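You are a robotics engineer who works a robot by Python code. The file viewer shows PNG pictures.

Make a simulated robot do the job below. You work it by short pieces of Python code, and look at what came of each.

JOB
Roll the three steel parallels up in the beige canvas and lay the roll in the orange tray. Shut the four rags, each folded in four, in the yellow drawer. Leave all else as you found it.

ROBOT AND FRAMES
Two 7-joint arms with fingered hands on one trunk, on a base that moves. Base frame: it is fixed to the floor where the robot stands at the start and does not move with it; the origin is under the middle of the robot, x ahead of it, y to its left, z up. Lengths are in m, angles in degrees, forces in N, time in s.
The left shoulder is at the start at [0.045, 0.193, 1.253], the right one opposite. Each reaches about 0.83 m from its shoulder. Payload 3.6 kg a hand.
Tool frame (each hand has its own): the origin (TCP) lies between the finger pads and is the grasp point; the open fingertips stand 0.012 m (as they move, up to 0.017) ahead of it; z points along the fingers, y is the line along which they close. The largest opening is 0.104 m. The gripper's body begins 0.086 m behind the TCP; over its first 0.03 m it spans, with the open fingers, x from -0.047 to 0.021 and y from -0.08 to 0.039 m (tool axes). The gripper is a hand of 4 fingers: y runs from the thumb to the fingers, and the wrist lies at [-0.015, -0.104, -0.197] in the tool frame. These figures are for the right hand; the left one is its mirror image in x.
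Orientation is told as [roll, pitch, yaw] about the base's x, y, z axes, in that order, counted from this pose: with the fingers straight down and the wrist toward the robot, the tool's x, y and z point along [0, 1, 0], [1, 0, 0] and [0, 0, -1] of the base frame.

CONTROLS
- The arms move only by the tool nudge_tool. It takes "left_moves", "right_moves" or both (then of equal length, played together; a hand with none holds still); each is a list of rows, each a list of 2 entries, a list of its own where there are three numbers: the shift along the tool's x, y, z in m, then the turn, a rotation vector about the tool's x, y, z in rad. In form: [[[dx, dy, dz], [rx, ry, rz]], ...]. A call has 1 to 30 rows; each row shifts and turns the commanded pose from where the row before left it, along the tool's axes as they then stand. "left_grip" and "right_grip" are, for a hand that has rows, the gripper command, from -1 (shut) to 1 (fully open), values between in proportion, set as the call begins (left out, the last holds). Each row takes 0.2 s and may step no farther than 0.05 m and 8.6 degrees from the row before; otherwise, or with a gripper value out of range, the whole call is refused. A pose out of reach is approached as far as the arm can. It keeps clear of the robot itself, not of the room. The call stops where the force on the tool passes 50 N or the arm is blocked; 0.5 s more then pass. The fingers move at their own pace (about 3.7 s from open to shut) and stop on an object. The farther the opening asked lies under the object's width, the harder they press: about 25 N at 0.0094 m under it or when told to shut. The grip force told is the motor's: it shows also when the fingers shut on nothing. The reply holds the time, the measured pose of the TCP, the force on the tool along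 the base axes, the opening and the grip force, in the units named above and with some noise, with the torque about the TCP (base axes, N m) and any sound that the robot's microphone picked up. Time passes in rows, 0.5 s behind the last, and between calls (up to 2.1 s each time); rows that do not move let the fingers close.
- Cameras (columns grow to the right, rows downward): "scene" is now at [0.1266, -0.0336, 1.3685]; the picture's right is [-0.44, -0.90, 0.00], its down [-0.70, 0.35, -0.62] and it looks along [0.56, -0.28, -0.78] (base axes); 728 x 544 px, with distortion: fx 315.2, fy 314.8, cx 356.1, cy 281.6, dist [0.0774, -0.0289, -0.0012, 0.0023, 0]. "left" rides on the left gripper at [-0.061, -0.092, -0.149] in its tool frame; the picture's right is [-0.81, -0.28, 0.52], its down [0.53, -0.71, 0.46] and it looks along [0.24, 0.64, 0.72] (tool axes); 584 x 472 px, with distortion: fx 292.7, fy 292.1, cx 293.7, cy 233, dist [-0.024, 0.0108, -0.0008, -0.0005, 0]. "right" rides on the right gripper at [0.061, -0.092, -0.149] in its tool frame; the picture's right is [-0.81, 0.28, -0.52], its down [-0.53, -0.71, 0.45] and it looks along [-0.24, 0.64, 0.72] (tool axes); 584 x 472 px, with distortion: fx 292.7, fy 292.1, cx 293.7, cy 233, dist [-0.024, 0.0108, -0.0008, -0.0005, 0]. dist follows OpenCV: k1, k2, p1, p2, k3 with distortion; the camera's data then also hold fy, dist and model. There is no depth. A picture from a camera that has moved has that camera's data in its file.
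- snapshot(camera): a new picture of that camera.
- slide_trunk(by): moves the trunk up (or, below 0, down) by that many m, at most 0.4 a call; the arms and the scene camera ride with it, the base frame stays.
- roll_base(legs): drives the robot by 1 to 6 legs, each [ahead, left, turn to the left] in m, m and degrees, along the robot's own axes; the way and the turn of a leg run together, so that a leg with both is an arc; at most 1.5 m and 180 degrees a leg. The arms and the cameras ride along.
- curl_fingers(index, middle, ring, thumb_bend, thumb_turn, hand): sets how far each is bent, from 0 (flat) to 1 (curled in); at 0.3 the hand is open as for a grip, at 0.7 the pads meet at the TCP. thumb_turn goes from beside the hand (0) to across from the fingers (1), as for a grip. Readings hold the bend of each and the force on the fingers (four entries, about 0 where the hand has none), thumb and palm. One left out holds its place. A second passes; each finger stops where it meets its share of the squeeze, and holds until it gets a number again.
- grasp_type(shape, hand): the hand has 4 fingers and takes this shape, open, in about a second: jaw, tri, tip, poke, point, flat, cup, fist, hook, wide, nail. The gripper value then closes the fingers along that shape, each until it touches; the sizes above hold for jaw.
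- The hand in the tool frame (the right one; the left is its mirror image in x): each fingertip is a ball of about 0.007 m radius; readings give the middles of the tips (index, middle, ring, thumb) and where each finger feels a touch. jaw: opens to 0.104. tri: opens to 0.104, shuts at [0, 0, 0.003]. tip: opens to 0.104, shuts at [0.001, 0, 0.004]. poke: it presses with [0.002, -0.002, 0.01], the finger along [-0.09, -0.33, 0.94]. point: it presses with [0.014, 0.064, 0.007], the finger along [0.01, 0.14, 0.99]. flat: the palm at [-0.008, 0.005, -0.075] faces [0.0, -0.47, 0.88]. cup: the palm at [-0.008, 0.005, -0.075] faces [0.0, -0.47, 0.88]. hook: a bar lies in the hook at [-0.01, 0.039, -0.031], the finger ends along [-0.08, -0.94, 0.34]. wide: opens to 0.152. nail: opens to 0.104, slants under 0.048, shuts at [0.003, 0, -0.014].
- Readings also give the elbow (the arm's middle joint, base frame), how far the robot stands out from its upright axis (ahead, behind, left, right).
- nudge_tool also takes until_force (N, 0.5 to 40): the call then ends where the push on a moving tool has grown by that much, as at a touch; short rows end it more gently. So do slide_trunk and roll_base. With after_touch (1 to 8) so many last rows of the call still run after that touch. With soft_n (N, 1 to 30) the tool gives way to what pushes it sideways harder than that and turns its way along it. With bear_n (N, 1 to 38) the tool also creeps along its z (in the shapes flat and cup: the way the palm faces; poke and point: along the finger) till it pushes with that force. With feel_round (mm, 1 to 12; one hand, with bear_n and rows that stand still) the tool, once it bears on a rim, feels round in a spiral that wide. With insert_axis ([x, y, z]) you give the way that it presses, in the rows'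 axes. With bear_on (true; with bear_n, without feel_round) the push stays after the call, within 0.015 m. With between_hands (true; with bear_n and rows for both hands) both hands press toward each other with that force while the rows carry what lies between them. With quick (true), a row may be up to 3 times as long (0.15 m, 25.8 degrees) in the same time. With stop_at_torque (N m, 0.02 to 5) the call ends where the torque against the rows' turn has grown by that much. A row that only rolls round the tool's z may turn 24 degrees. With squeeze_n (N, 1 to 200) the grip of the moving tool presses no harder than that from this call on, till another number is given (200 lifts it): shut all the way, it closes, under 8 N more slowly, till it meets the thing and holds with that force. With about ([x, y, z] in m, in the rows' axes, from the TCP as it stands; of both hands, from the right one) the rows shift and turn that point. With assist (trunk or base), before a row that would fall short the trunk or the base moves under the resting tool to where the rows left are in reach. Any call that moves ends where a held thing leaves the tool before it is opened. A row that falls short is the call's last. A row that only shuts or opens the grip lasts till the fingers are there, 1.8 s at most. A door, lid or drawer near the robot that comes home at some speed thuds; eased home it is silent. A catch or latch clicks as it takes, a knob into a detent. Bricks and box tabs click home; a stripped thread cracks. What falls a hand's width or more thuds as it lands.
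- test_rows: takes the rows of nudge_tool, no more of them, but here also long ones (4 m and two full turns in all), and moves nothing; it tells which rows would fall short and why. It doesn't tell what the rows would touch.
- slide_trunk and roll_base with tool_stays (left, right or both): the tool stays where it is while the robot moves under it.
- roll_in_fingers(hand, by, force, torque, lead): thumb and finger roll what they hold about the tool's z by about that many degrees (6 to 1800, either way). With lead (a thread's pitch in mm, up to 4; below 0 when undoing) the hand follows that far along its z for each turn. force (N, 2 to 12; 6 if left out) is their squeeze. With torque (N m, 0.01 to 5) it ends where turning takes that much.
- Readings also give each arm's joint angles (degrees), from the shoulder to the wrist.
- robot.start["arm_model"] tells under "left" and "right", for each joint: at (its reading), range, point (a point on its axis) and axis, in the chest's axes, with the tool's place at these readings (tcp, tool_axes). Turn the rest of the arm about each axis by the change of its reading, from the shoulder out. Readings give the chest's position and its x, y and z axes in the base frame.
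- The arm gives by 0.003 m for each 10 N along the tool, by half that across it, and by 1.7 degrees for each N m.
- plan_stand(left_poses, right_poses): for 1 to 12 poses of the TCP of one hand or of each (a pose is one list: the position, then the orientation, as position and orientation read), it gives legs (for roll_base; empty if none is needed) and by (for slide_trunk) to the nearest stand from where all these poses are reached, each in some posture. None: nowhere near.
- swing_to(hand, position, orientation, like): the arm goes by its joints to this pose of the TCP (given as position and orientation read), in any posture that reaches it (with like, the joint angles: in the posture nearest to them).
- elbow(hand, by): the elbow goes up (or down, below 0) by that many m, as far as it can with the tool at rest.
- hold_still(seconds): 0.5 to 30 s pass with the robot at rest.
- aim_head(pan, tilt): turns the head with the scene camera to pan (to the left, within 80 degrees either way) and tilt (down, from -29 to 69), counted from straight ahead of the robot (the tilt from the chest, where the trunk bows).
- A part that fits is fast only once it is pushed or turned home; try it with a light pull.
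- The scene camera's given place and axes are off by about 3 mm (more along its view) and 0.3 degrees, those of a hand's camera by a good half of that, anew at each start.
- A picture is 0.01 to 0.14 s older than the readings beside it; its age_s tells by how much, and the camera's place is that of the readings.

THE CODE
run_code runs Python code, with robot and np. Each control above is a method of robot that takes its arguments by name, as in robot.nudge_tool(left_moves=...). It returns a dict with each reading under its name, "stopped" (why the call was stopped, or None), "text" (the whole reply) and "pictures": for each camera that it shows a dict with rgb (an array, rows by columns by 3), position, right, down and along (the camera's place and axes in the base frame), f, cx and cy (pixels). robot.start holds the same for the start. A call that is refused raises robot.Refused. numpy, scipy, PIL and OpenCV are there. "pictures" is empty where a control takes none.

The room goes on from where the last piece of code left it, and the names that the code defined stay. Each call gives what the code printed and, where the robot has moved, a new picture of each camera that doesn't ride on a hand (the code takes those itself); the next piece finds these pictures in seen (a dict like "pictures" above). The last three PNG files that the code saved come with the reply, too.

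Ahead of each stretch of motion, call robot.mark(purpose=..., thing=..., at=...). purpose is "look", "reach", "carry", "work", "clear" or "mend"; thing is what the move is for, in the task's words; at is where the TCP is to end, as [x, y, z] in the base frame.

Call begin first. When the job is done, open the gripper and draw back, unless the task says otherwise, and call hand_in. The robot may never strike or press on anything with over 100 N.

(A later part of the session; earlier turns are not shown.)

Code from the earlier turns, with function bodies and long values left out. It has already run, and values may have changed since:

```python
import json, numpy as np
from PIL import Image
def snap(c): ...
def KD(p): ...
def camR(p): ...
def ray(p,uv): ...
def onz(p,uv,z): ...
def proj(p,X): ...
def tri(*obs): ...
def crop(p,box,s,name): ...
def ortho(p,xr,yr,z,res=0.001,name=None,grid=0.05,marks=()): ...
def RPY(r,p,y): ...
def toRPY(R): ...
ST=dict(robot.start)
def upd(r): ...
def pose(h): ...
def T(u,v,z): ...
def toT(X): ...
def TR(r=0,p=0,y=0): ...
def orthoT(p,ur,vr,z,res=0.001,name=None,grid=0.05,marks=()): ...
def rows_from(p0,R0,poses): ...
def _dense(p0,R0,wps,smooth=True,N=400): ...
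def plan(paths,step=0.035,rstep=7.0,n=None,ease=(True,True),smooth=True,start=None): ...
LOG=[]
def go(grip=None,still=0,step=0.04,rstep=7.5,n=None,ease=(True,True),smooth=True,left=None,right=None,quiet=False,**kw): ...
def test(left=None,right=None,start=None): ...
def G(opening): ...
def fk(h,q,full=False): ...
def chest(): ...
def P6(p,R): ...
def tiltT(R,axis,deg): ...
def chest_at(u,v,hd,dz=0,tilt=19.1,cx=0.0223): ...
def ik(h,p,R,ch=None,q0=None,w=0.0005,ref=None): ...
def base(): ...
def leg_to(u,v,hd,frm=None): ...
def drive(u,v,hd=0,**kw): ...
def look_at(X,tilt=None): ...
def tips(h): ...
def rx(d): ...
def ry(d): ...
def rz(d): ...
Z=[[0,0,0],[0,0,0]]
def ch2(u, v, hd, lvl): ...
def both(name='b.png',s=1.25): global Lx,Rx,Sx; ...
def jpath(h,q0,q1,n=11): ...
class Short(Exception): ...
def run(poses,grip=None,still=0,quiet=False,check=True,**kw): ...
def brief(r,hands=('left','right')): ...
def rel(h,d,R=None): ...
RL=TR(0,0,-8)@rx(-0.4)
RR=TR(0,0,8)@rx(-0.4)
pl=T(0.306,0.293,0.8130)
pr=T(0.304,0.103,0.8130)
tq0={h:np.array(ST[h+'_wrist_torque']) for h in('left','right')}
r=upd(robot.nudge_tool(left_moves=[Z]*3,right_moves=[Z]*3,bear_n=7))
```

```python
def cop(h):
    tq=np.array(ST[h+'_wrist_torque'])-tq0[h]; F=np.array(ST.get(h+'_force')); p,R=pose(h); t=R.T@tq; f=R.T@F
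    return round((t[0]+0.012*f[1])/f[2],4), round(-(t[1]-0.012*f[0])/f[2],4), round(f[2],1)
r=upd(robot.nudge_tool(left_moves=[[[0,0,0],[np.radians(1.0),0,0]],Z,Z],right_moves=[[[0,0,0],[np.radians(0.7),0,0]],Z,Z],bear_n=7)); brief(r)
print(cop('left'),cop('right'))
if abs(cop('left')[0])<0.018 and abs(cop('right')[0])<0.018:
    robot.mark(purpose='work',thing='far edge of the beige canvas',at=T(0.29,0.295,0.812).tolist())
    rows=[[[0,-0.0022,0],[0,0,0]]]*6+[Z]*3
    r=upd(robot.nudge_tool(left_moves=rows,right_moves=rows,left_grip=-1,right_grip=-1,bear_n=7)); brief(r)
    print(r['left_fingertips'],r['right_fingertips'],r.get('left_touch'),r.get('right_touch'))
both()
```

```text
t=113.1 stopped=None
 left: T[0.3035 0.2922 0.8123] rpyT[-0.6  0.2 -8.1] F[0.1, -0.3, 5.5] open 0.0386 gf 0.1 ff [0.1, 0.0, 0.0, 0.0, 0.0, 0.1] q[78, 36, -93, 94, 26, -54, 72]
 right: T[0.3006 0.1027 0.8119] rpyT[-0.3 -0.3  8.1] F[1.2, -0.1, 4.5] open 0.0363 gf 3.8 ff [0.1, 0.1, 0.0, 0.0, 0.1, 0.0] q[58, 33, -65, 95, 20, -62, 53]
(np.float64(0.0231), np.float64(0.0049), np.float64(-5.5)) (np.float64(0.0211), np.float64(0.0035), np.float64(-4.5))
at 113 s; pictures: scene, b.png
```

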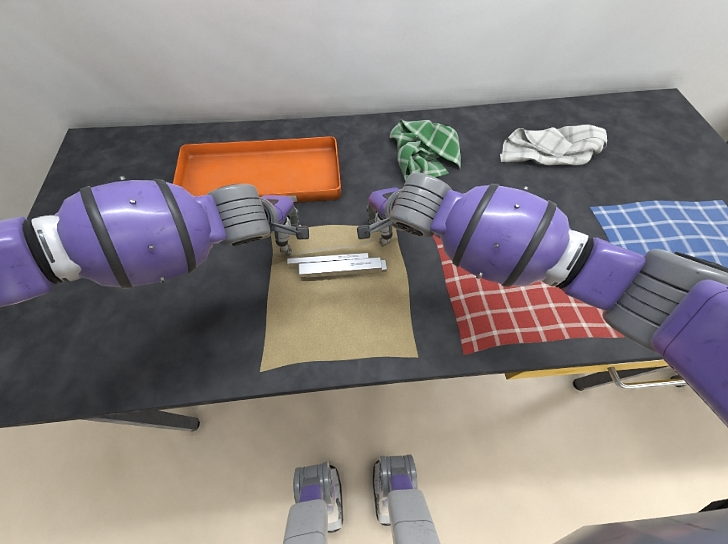

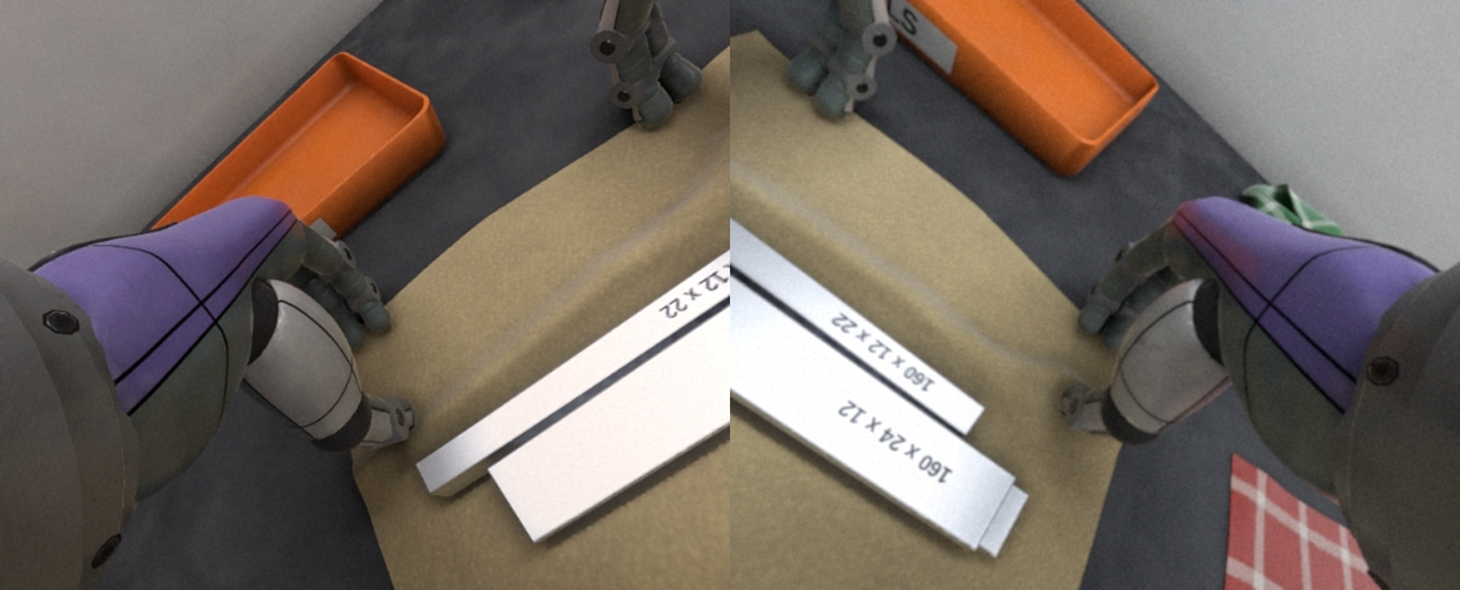

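```python
robot.mark(purpose='work',thing='far edge of the beige canvas',at=T(0.29,0.295,0.812).tolist())
rows=[[[0,-0.0022,0],[np.radians(-0.3),0,0]]]+[[[0,-0.0022,0],[0,0,0]]]*5+[Z]*3
r=upd(robot.nudge_tool(left_moves=rows,right_moves=rows,left_grip=-1,right_grip=-1,bear_n=7)); brief(r)
print(r['left_fingertips'],r['right_fingertips'],r.get('left_touch'),r.get('right_touch'))
both()
```

```text
t=115.2 stopped=stopped in row 8 (right hand): the held thing left the tool; the commanded pose is now the measured one
 left: T[0.2915 0.2932 0.8125] rpyT[-0.4 -0.2 -8.3] F[0.0, -0.1, 0.4] open 0.0015 gf 0.1 ff [0.0, 0.0, 0.0, 0.0, 0.0, 0.0] q[77, 37, -92, 97, 24, -56, 74]
 right: T[0.2897 0.1019 0.8131] rpyT[ 0.  -0.9  8.1] F[-0.6, -0.3, 4.4] open 0.0 gf 0.0 ff [0.1, 0.1, 0.0, 0.0, 0.0, 0.0] q[57, 35, -64, 98, 18, -62, 55]
[[-0.009, 0.0056, 0.0038], [0.0088, 0.0037, 0.005], [0.0242, -0.0071, -0.0548], [0.0002, -0.0101, 0.0035]] [[0.0084, 0.0082, 0.0053], [-0.0096, 0.0011, 0.0032], [-0.0245, -0.0075, -0.0565], [0.002, 0.0017, 0.001]] None None
at 116 s; pictures: scene, b.png
```

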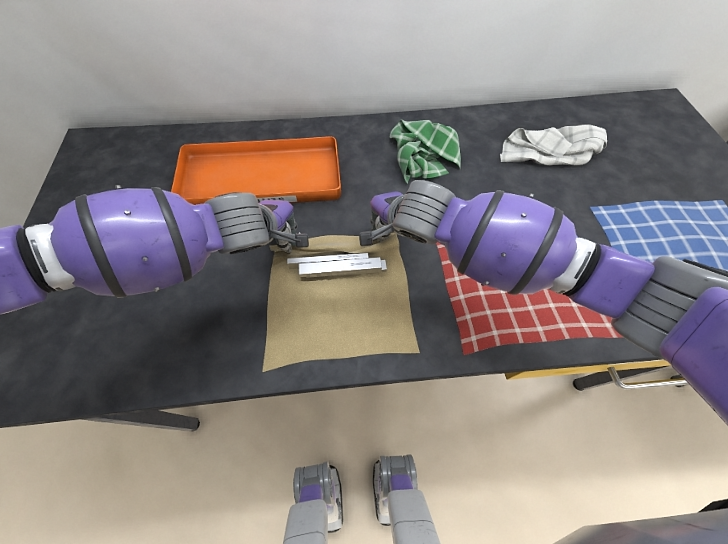

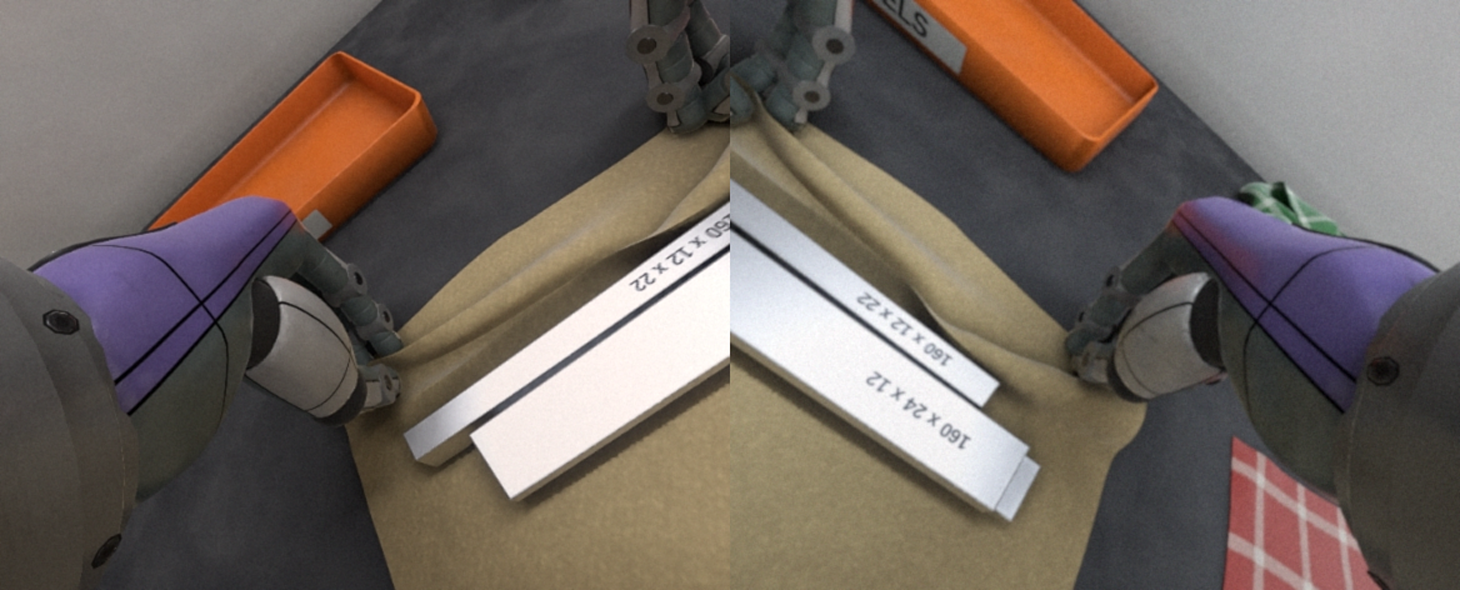

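```python
r=upd(robot.hold_still(seconds=0.5)); brief(r); print(r['left_fingertips'],r['right_fingertips'],r.get('left_touch'),r.get('right_touch'))
Lx=snap('left');Rx=snap('right')
Image.fromarray(np.hstack([crop(Lx,(250,220,390,360),5,None),crop(Rx,(210,220,350,360),5,None)])).save('a.png')
Image.fromarray(np.hstack([crop(Lx,(464,40,584,160),5,None),crop(Rx,(0,40,120,160),5,None)])).save('b.png')
```

```text
t=118.0 stopped=None
 left: T[0.2916 0.2928 0.813 ] rpyT[-0.4 -0.2 -8.3] F[0.4, -0.5, 3.1] open 0.0 gf 25.0 ff [0.0, 0.1, 0.0, 0.0, 0.0, 0.1] q[77, 37, -92, 97, 24, -56, 74]
 right: T[0.2896 0.1019 0.8119] rpyT[-0.1 -0.8  8. ] F[0.6, -0.3, 2.5] open 0.0 gf 25.2 ff [0.1, 0.1, 0.1, 0.0, 0.0, 0.0] q[57, 34, -65, 98, 18, -62, 55]
[[-0.0093, 0.0003, 0.0044], [0.0092, 0.0008, 0.0035], [0.0252, -0.0039, -0.0647], [0.0005, -0.0102, 0.0045]] [[0.0106, 0.0008, 0.004], [-0.0099, -0.008, -0.0001], [-0.0248, -0.0043, -0.0652], [0.0006, 0.0071, 0.001]] None None
at 118 s; pictures: scene, a.png, b.png
```

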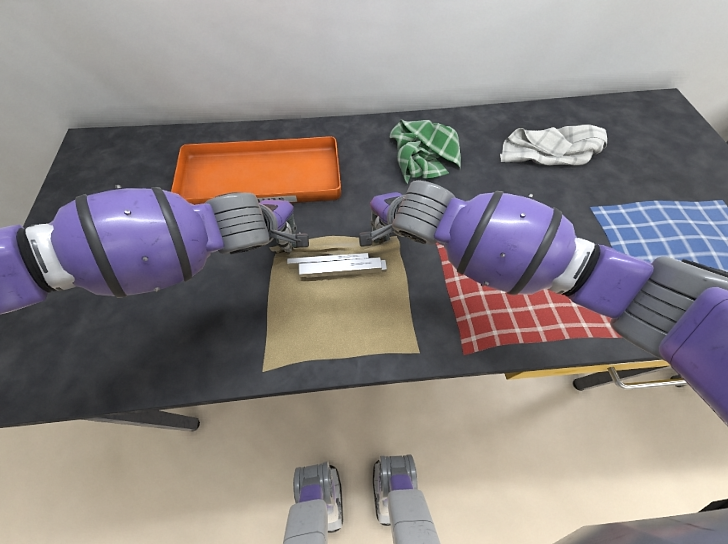

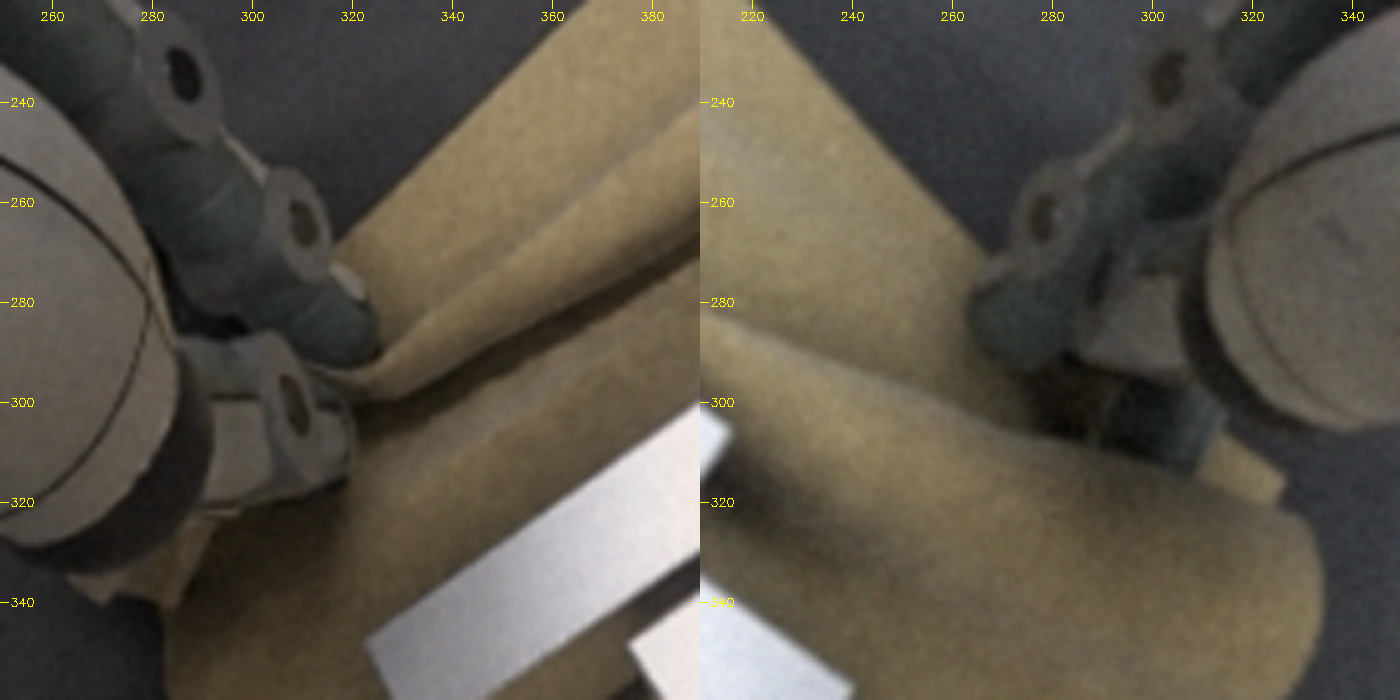

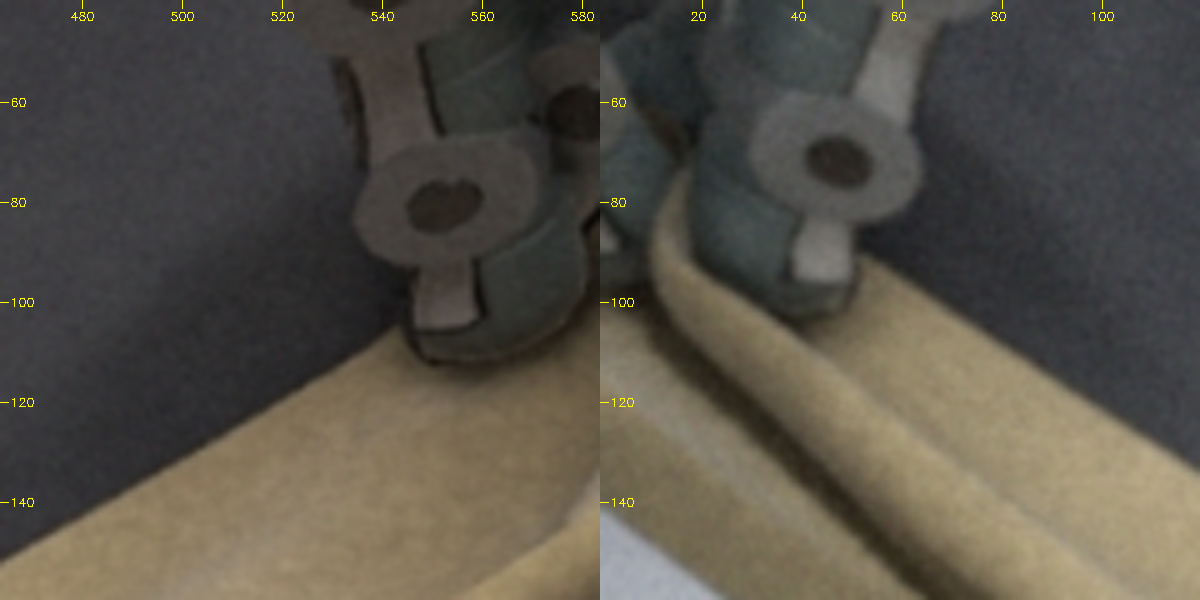

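```python
robot.mark(purpose='mend',thing='far edge of the beige canvas',at=T(0.274,0.10,0.813).tolist())
r=go(right=[rel('right',(0,0,0.02))],n=2,quiet=True)
r=go(right=[(T(0.276,0.098,0.834),RR)],n=5,grip=G(0.034),squeeze_n=10)
both()
orthoT(Rx,(0.18,0.36),(0.02,0.26),0.801,res=0.0003,name='c.png',grid=0.02,marks=toT(tips('right')))
orthoT(Sx,(0.18,0.36),(0.02,0.36),0.801,res=0.0004,name='a.png',grid=0.02,marks=toT(tips('right')))
```

```text
t=120.5 stopped=None
 right: T[0.276  0.0974 0.8334] rpyT[ 0.  -0.4  8.1] F[0.2, 0.0, 0.0] open 0.0344 gf 0.1 ff [0.1, 0.1, 0.0, 0.1, 0.1, 0.1] q[56, 37, -63, 104, 19, -66, 55]
at 121 s; pictures: scene, b.png, c.png, a.png
```

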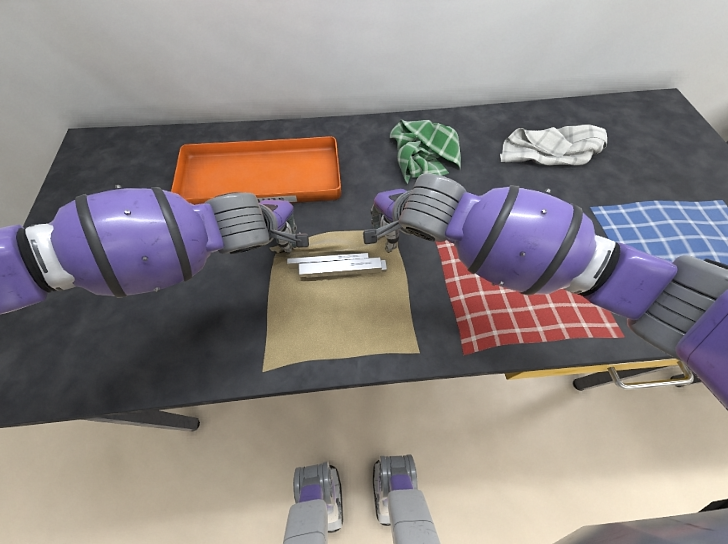

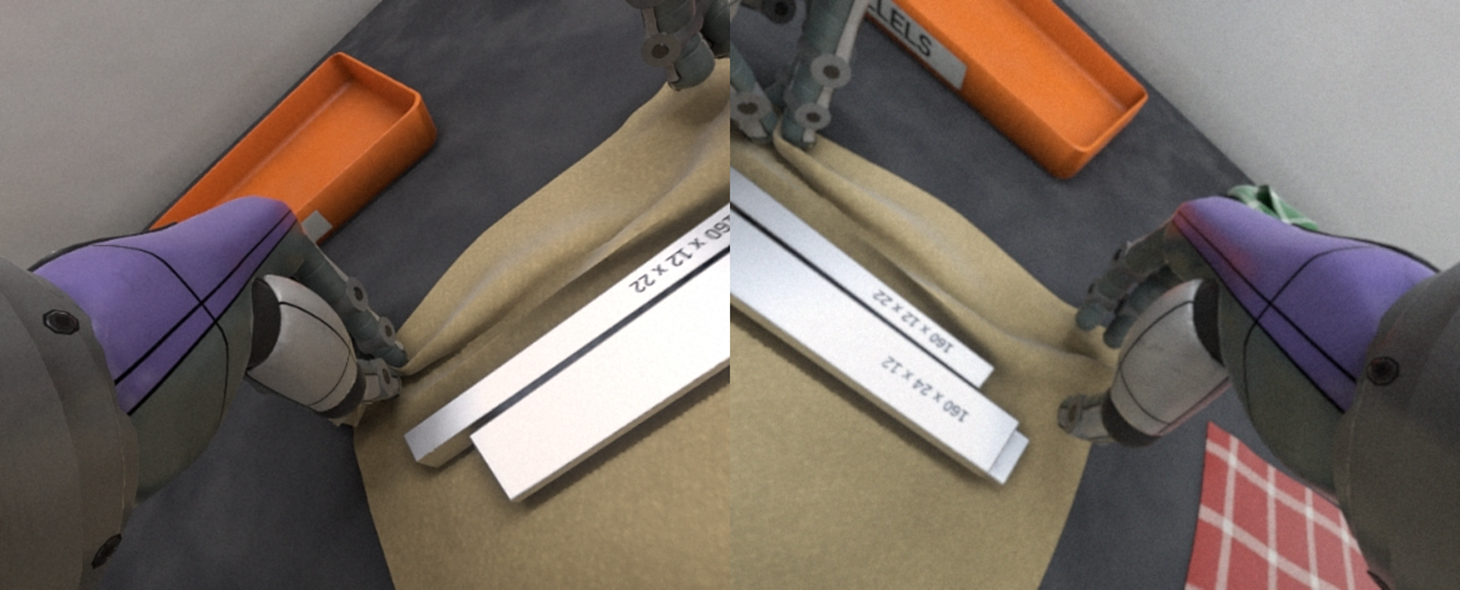

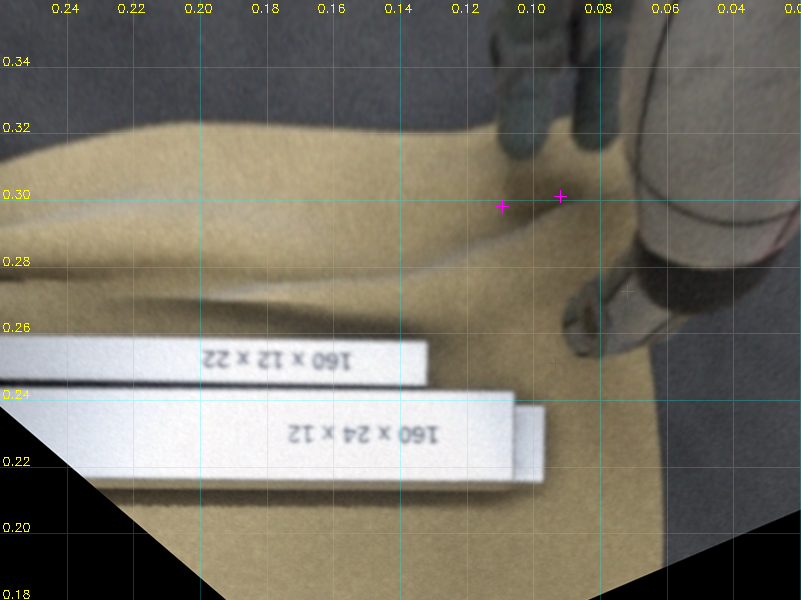

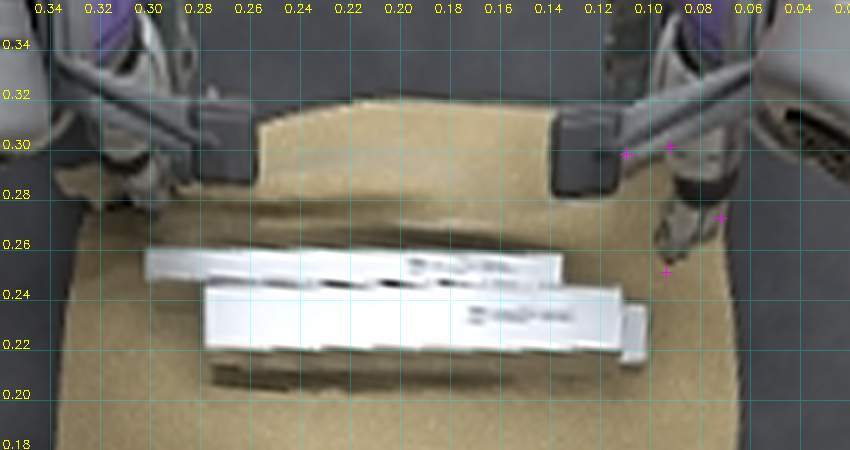

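```python
Image.fromarray(np.hstack([crop(Lx,(444,10,584,170),5,None),crop(Rx,(210,210,350,370),5,None)])).save('a.png')
print(toT(tips('right')), proj(Lx,tips('right')))
```

```text
[[0.2983 0.1095 0.8297]
 [0.3012 0.0921 0.8297]
 [0.2728 0.0719 0.8896]
 [0.2512 0.0936 0.8302]] [[   549.0046     56.6211]
 [   574.0976     30.8943]
 [-10000.     -10000.    ]
 [   709.0176     48.8658]]
at 121 s; pictures: a.png
```

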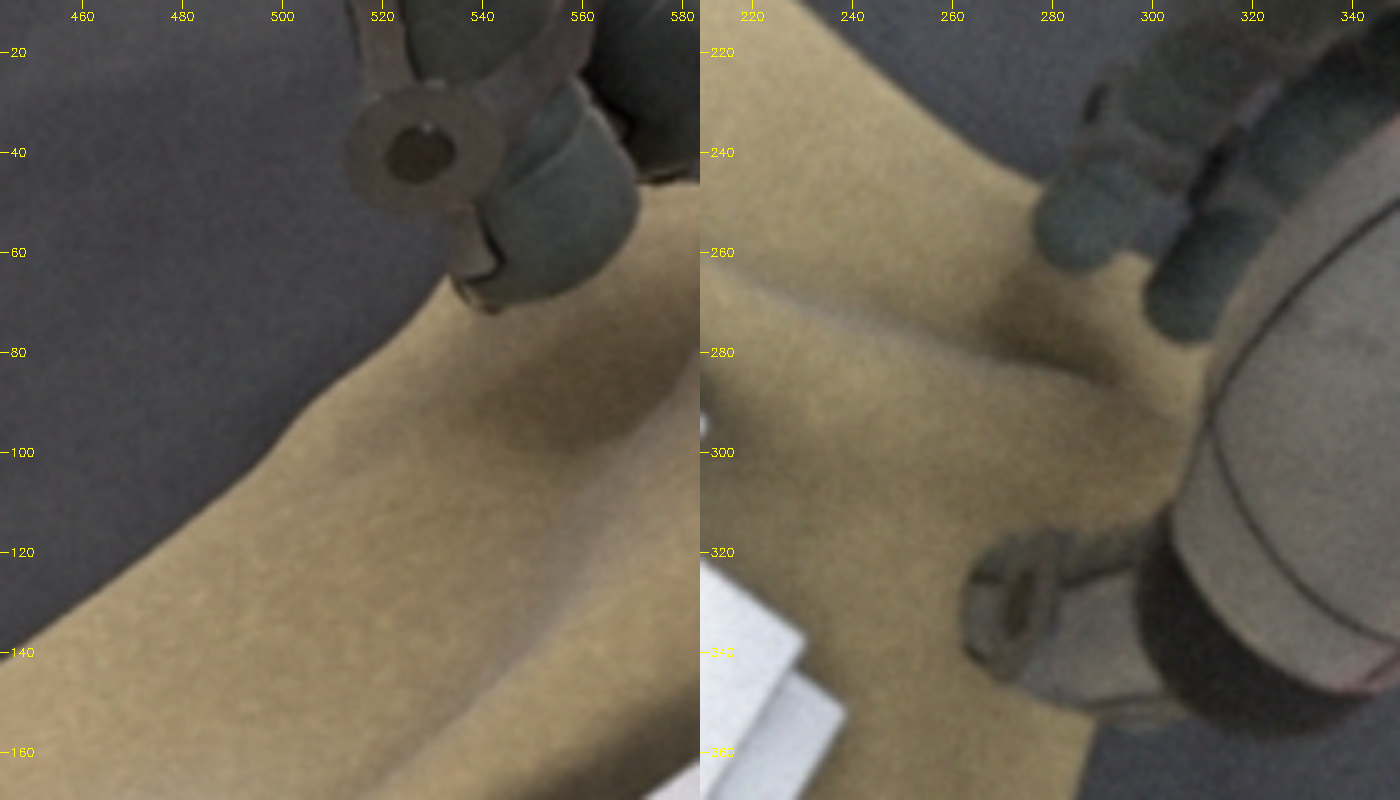

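```python
eL=[(444,142),(470,121),(495,102),(505,91),(520,79),(532,66)]
eR=[(230,212),(250,230),(265,242),(277,248),(296,260)]
for z in(0.801,0.806,0.812,0.818):
    print(z); print(toT(onz(Lx,eL,z))[:,:2].T); print(toT(onz(Rx,eR,z))[:,:2].T)
```

```text
0.801
[[0.3205 0.3206 0.3199 0.3218 0.3218 0.3239]
 [0.1599 0.1393 0.1209 0.1115 0.1004 0.0894]]
[[0.3203 0.3188 0.3187 0.3216 0.3242]
 [0.1583 0.1376 0.1225 0.1118 0.0931]]
0.806
[[0.3165 0.3166 0.3159 0.3178 0.3178 0.3199]
 [0.1625 0.1426 0.1247 0.1156 0.1049 0.0942]]
[[0.3163 0.3148 0.3148 0.3176 0.3201]
 [0.1579 0.1378 0.1231 0.1127 0.0945]]
0.812
[[0.3117 0.3118 0.3112 0.313  0.3129 0.315 ]
 [0.1657 0.1466 0.1294 0.1206 0.1103 0.1   ]]
[[0.3115 0.3101 0.3101 0.3127 0.3152]
 [0.1574 0.138  0.1238 0.1137 0.0962]]
0.818
[[0.3069 0.307  0.3064 0.3081 0.3081 0.31  ]
 [0.1689 0.1505 0.134  0.1256 0.1157 0.1058]]
[[0.3067 0.3053 0.3053 0.3079 0.3103]
 [0.157  0.1382 0.1245 0.1148 0.0979]]
at 121 s; pictures: none, as the robot has not moved
```

```python
RR=TR(0,0,6)@rx(-0.3)
r=go(right=[(T(0.293,0.101,0.822),RR),(T(0.293,0.101,0.8122),RR)],n=4,quiet=True)
r=upd(robot.nudge_tool(right_moves=[Z]*3,bear_n=5)); brief(r,['right']); print(cop('right'))
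robot.mark(purpose='work',thing='far edge of the beige canvas',at=T(0.287,0.10,0.812).tolist())
rows=[[[0,-0.001,0],[0,0,0]]]*6+[Z]*2
r=upd(robot.nudge_tool(right_moves=rows,right_grip=-1,bear_n=5,squeeze_n=8)); brief(r)
print(r['left_fingertips'],r['right_fingertips'],r.get('left_touch'),r.get('right_touch'))
Lx=snap('left');Rx=snap('right')
Image.fromarray(np.hstack([crop(Lx,(444,10,584,170),5,None),crop(Rx,(210,210,350,370),5,None)])).save('a.png')
```

```text
t=122.5 stopped=None
 right: T[0.293  0.1016 0.8122] rpyT[-0.  -0.2  5.8] F[-0.1, -0.4, 6.1] open 0.0351 gf 0.1 ff [0.0, 0.0, 0.0, 0.0, 0.9, 0.1] q[56, 33, -63, 96, 18, -64, 55]
(np.float64(-0.0035), np.float64(0.0038), np.float64(-6.1))
t=126.1 stopped=None
 left: T[0.2913 0.2929 0.813 ] rpyT[-0.4 -0.2 -8.3] F[-0.1, -0.1, 3.3] open 0.0 gf 24.9 ff [0.0, 0.1, 0.0, 0.1, 0.1, 0.0] q[77, 37, -92, 97, 24, -56, 74]
 right: T[0.2874 0.1013 0.813 ] rpyT[ 0.1 -0.3  5.8] F[1.4, 0.1, 5.6] open 0.0 gf 7.8 ff [0.1, 0.1, 0.0, 0.1, 1.1, 0.0] q[56, 34, -63, 98, 17, -64, 56]
[[-0.0093, 0.0003, 0.0044], [0.0092, 0.0008, 0.0035], [0.0252, -0.0039, -0.0647], [0.0013, -0.0102, 0.0035]] [[0.0085, 0.001, 0.0034], [-0.0081, 0.0028, 0.0044], [-0.0256, -0.0035, -0.066], [-0.0009, -0.0093, 0.0048]] None [None, None, None, [0.0028, -0.0141, 0.0127]]
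at 126 s; pictures: scene, a.png
```

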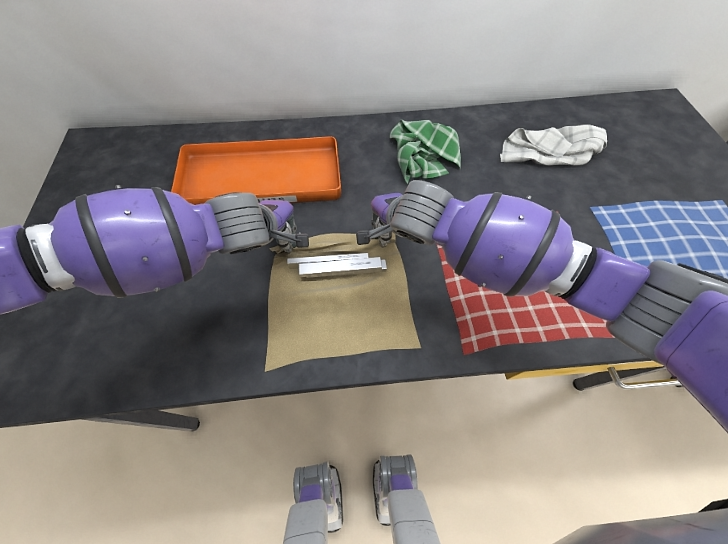

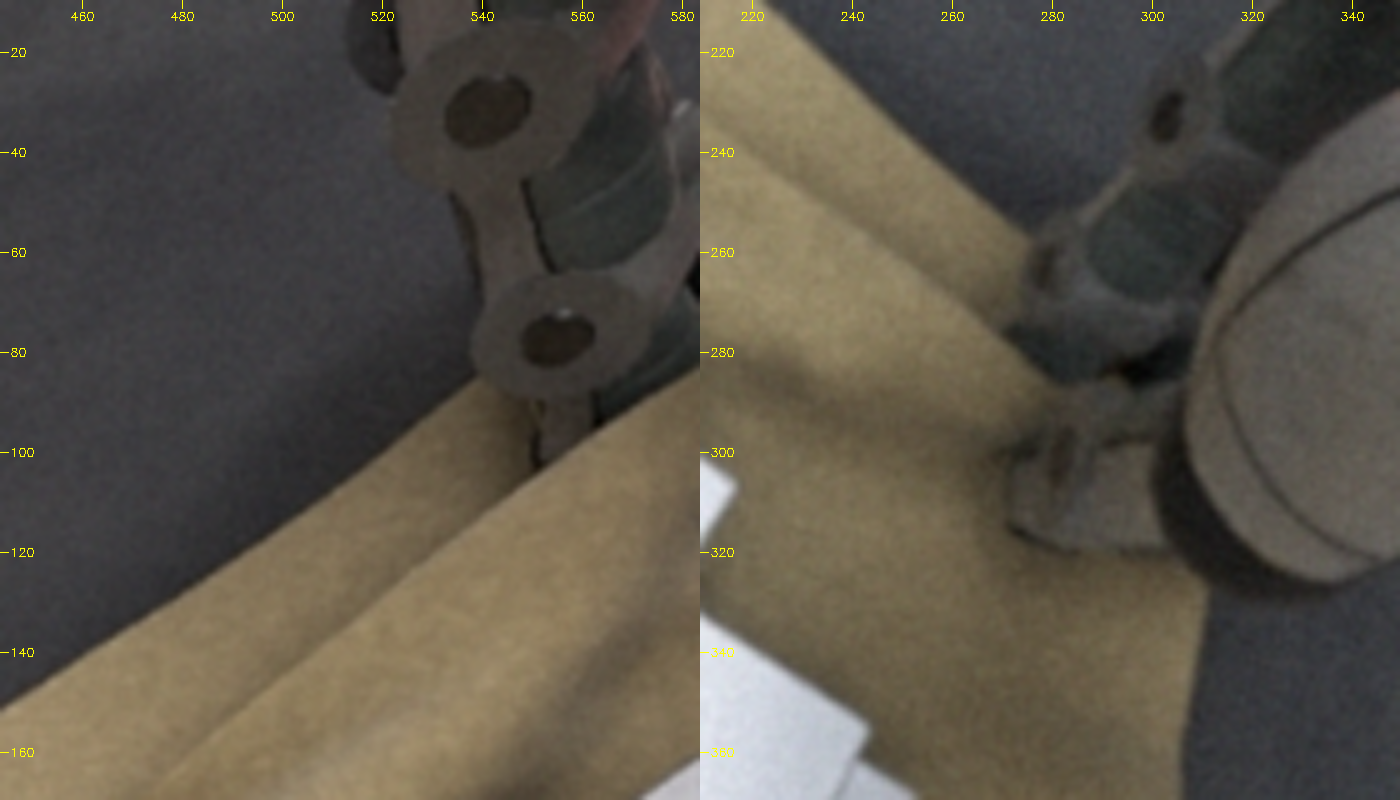

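```python
robot.mark(purpose='work',thing='beige canvas over the parallels',at=T(0.20,0.29,0.84).tolist())
r=go(left=[rel('left',(-0.012,0,0.028))],right=[rel('right',(-0.010,0,0.028))],n=4)
print(r['left_fingertips'],r['right_fingertips'])
both()
orthoT(Sx,(0.0,0.4),(0.0,0.4),0.801,res=0.0005,name='c.png',grid=0.02)
```

```text
t=127.2 stopped=None
 left: T[0.279  0.2928 0.8402] rpyT[-0.4 -0.2 -8.3] F[-0.1, 0.2, 0.1] open 0.0 gf 24.9 ff [0.1, 0.0, 0.1, 0.0, 0.0, 0.1] q[79, 40, -91, 104, 25, -60, 74]
 right: T[0.277  0.1014 0.839 ] rpyT[-0.  -0.2  5.8] F[-0.2, 0.6, -0.7] open 0.0 gf 7.8 ff [0.1, 0.0, 0.0, 0.0, 0.0, 0.0] q[56, 36, -62, 104, 18, -69, 56]
[[-0.0093, 0.0003, 0.0044], [0.0092, 0.0008, 0.0035], [0.0252, -0.0039, -0.0647], [0.0013, -0.0102, 0.0035]] [[0.0085, 0.001, 0.0034], [-0.0081, 0.0028, 0.0044], [-0.0256, -0.0035, -0.066], [-0.0009, -0.0093, 0.0048]]
at 127 s; pictures: scene, b.png, c.png
```

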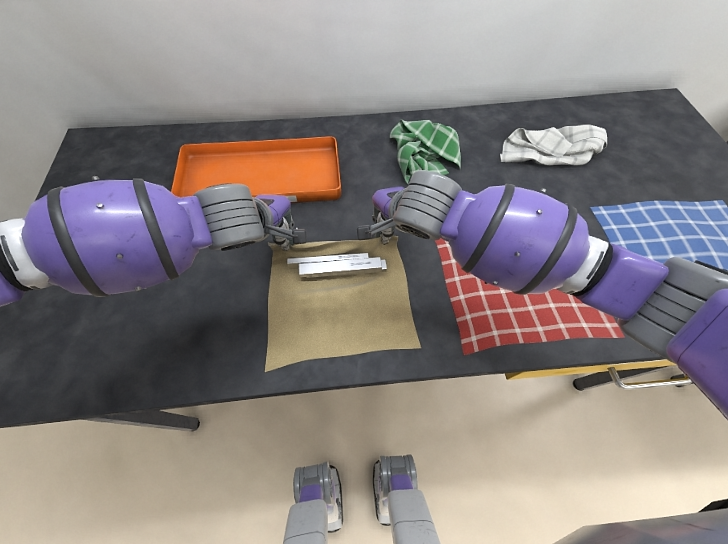

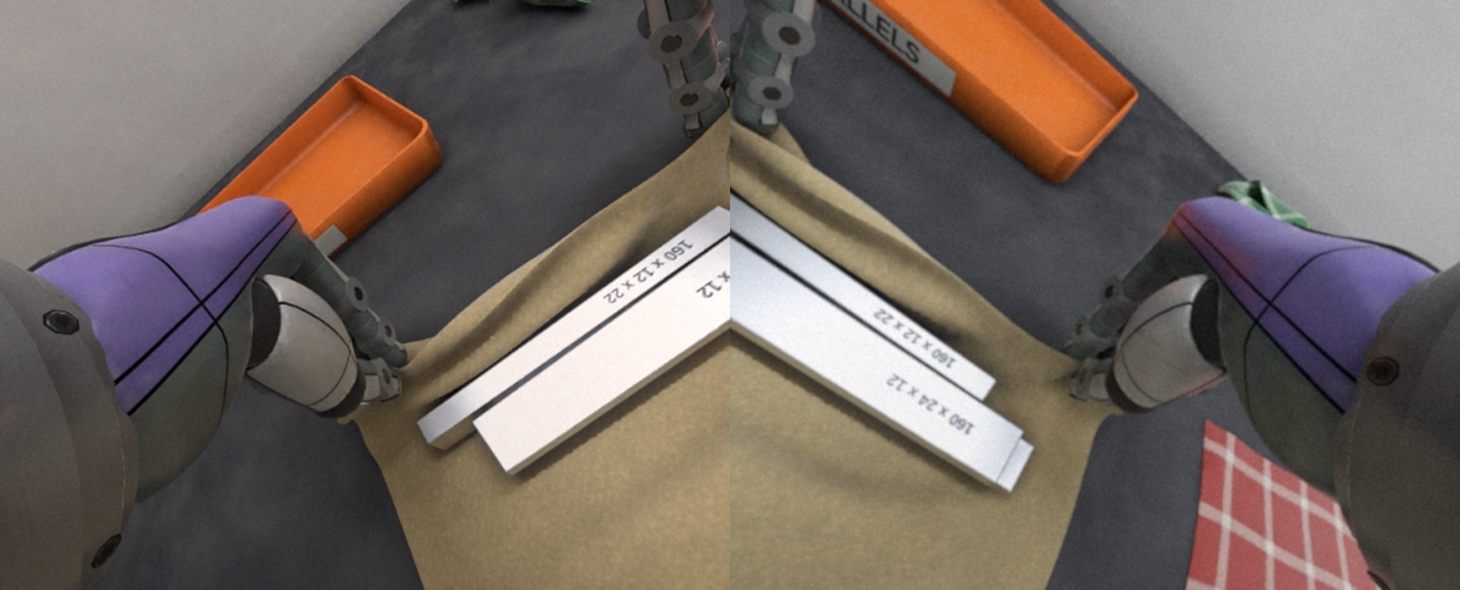

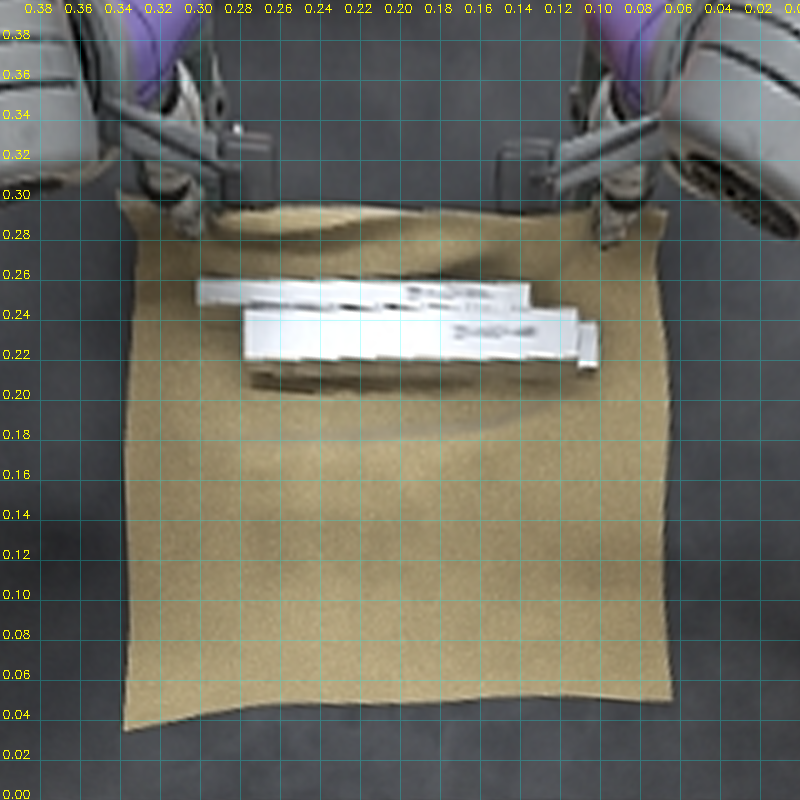

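```python
def LR(u,z,pitch,vl=0.293,vr=0.101,yl=-8,yr=6,dur=0):
    return (T(u,vl,z),TR(0,0,yl)@rx(pitch)),(T(u+dur,vr,z),TR(0,0,yr)@rx(pitch))
w=[LR(0.252,0.856,-10),LR(0.225,0.849,-22),LR(0.206,0.838,-30)]
r=go(left=[a for a,b in w],right=[b for a,b in w],step=0.02,rstep=5)
both()
orthoT(Sx,(0.0,0.4),(0.0,0.4),0.801,res=0.0005,name='c.png',grid=0.02)
```

```text
t=129.2 stopped=None
 left: T[0.2063 0.2931 0.8382] rpyT[  0.2 -30.   -8.4] F[0.1, -0.4, 0.1] open 0.0 gf 24.7 ff [0.0, 0.0, 0.0, 0.0, 0.0, 0.1] q[58, 46, -96, 118, -36, -70, 101]
 right: T[0.2061 0.1011 0.8383] rpyT[  0.2 -29.9   5.8] F[1.3, 0.2, 0.2] open 0.0 gf 8.6 ff [0.0, 0.0, 0.0, 0.0, 0.0, 0.0] q[32, 43, -65, 118, -38, -60, 84]
at 129 s; pictures: scene, b.png, c.png
```

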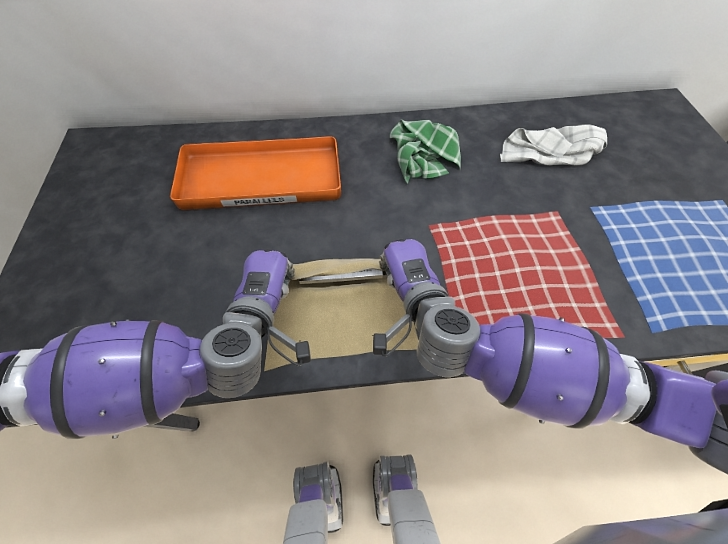

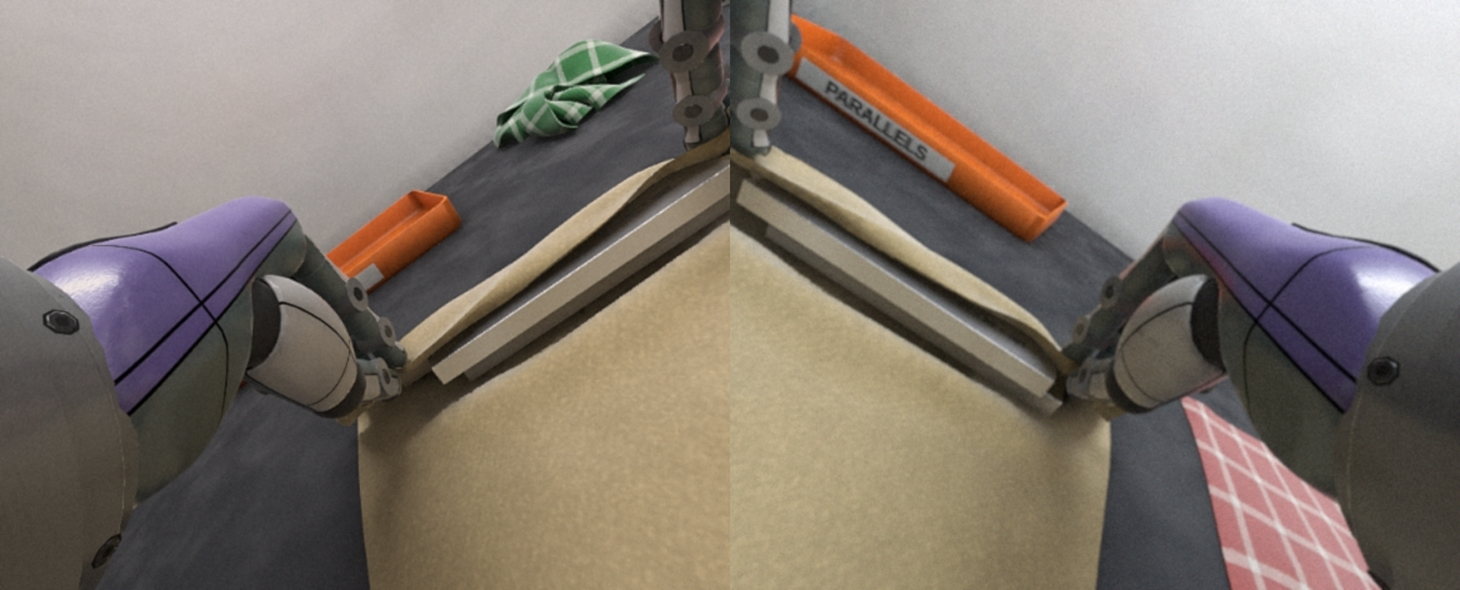

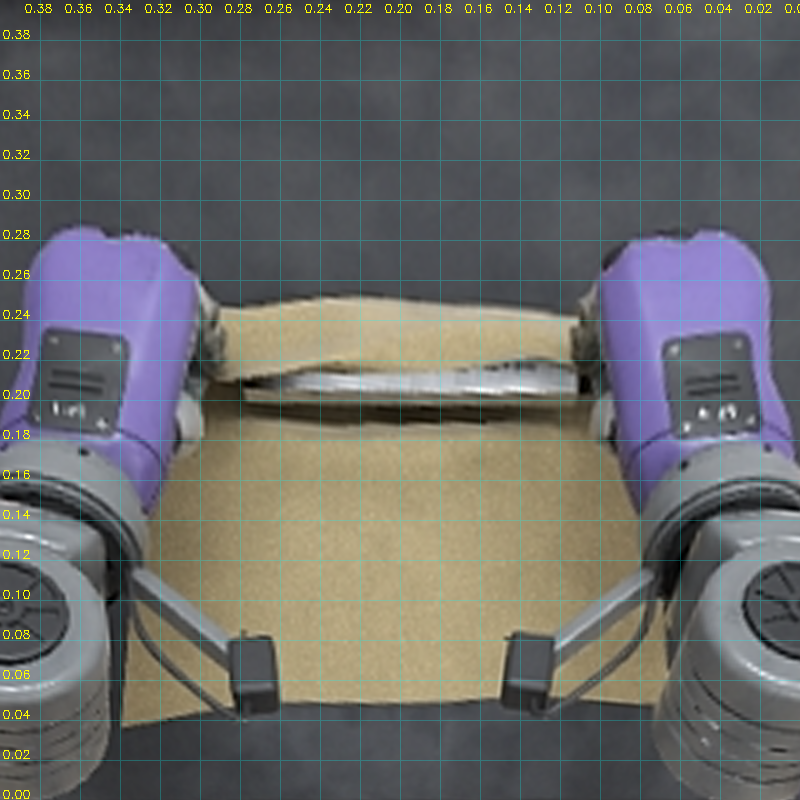

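```python
crop(Lx,(280,90,584,350),4,'a.png'); crop(Rx,(0,90,310,350),4,'b.png')
```

```text
at 129 s; pictures: a.png, b.png
```

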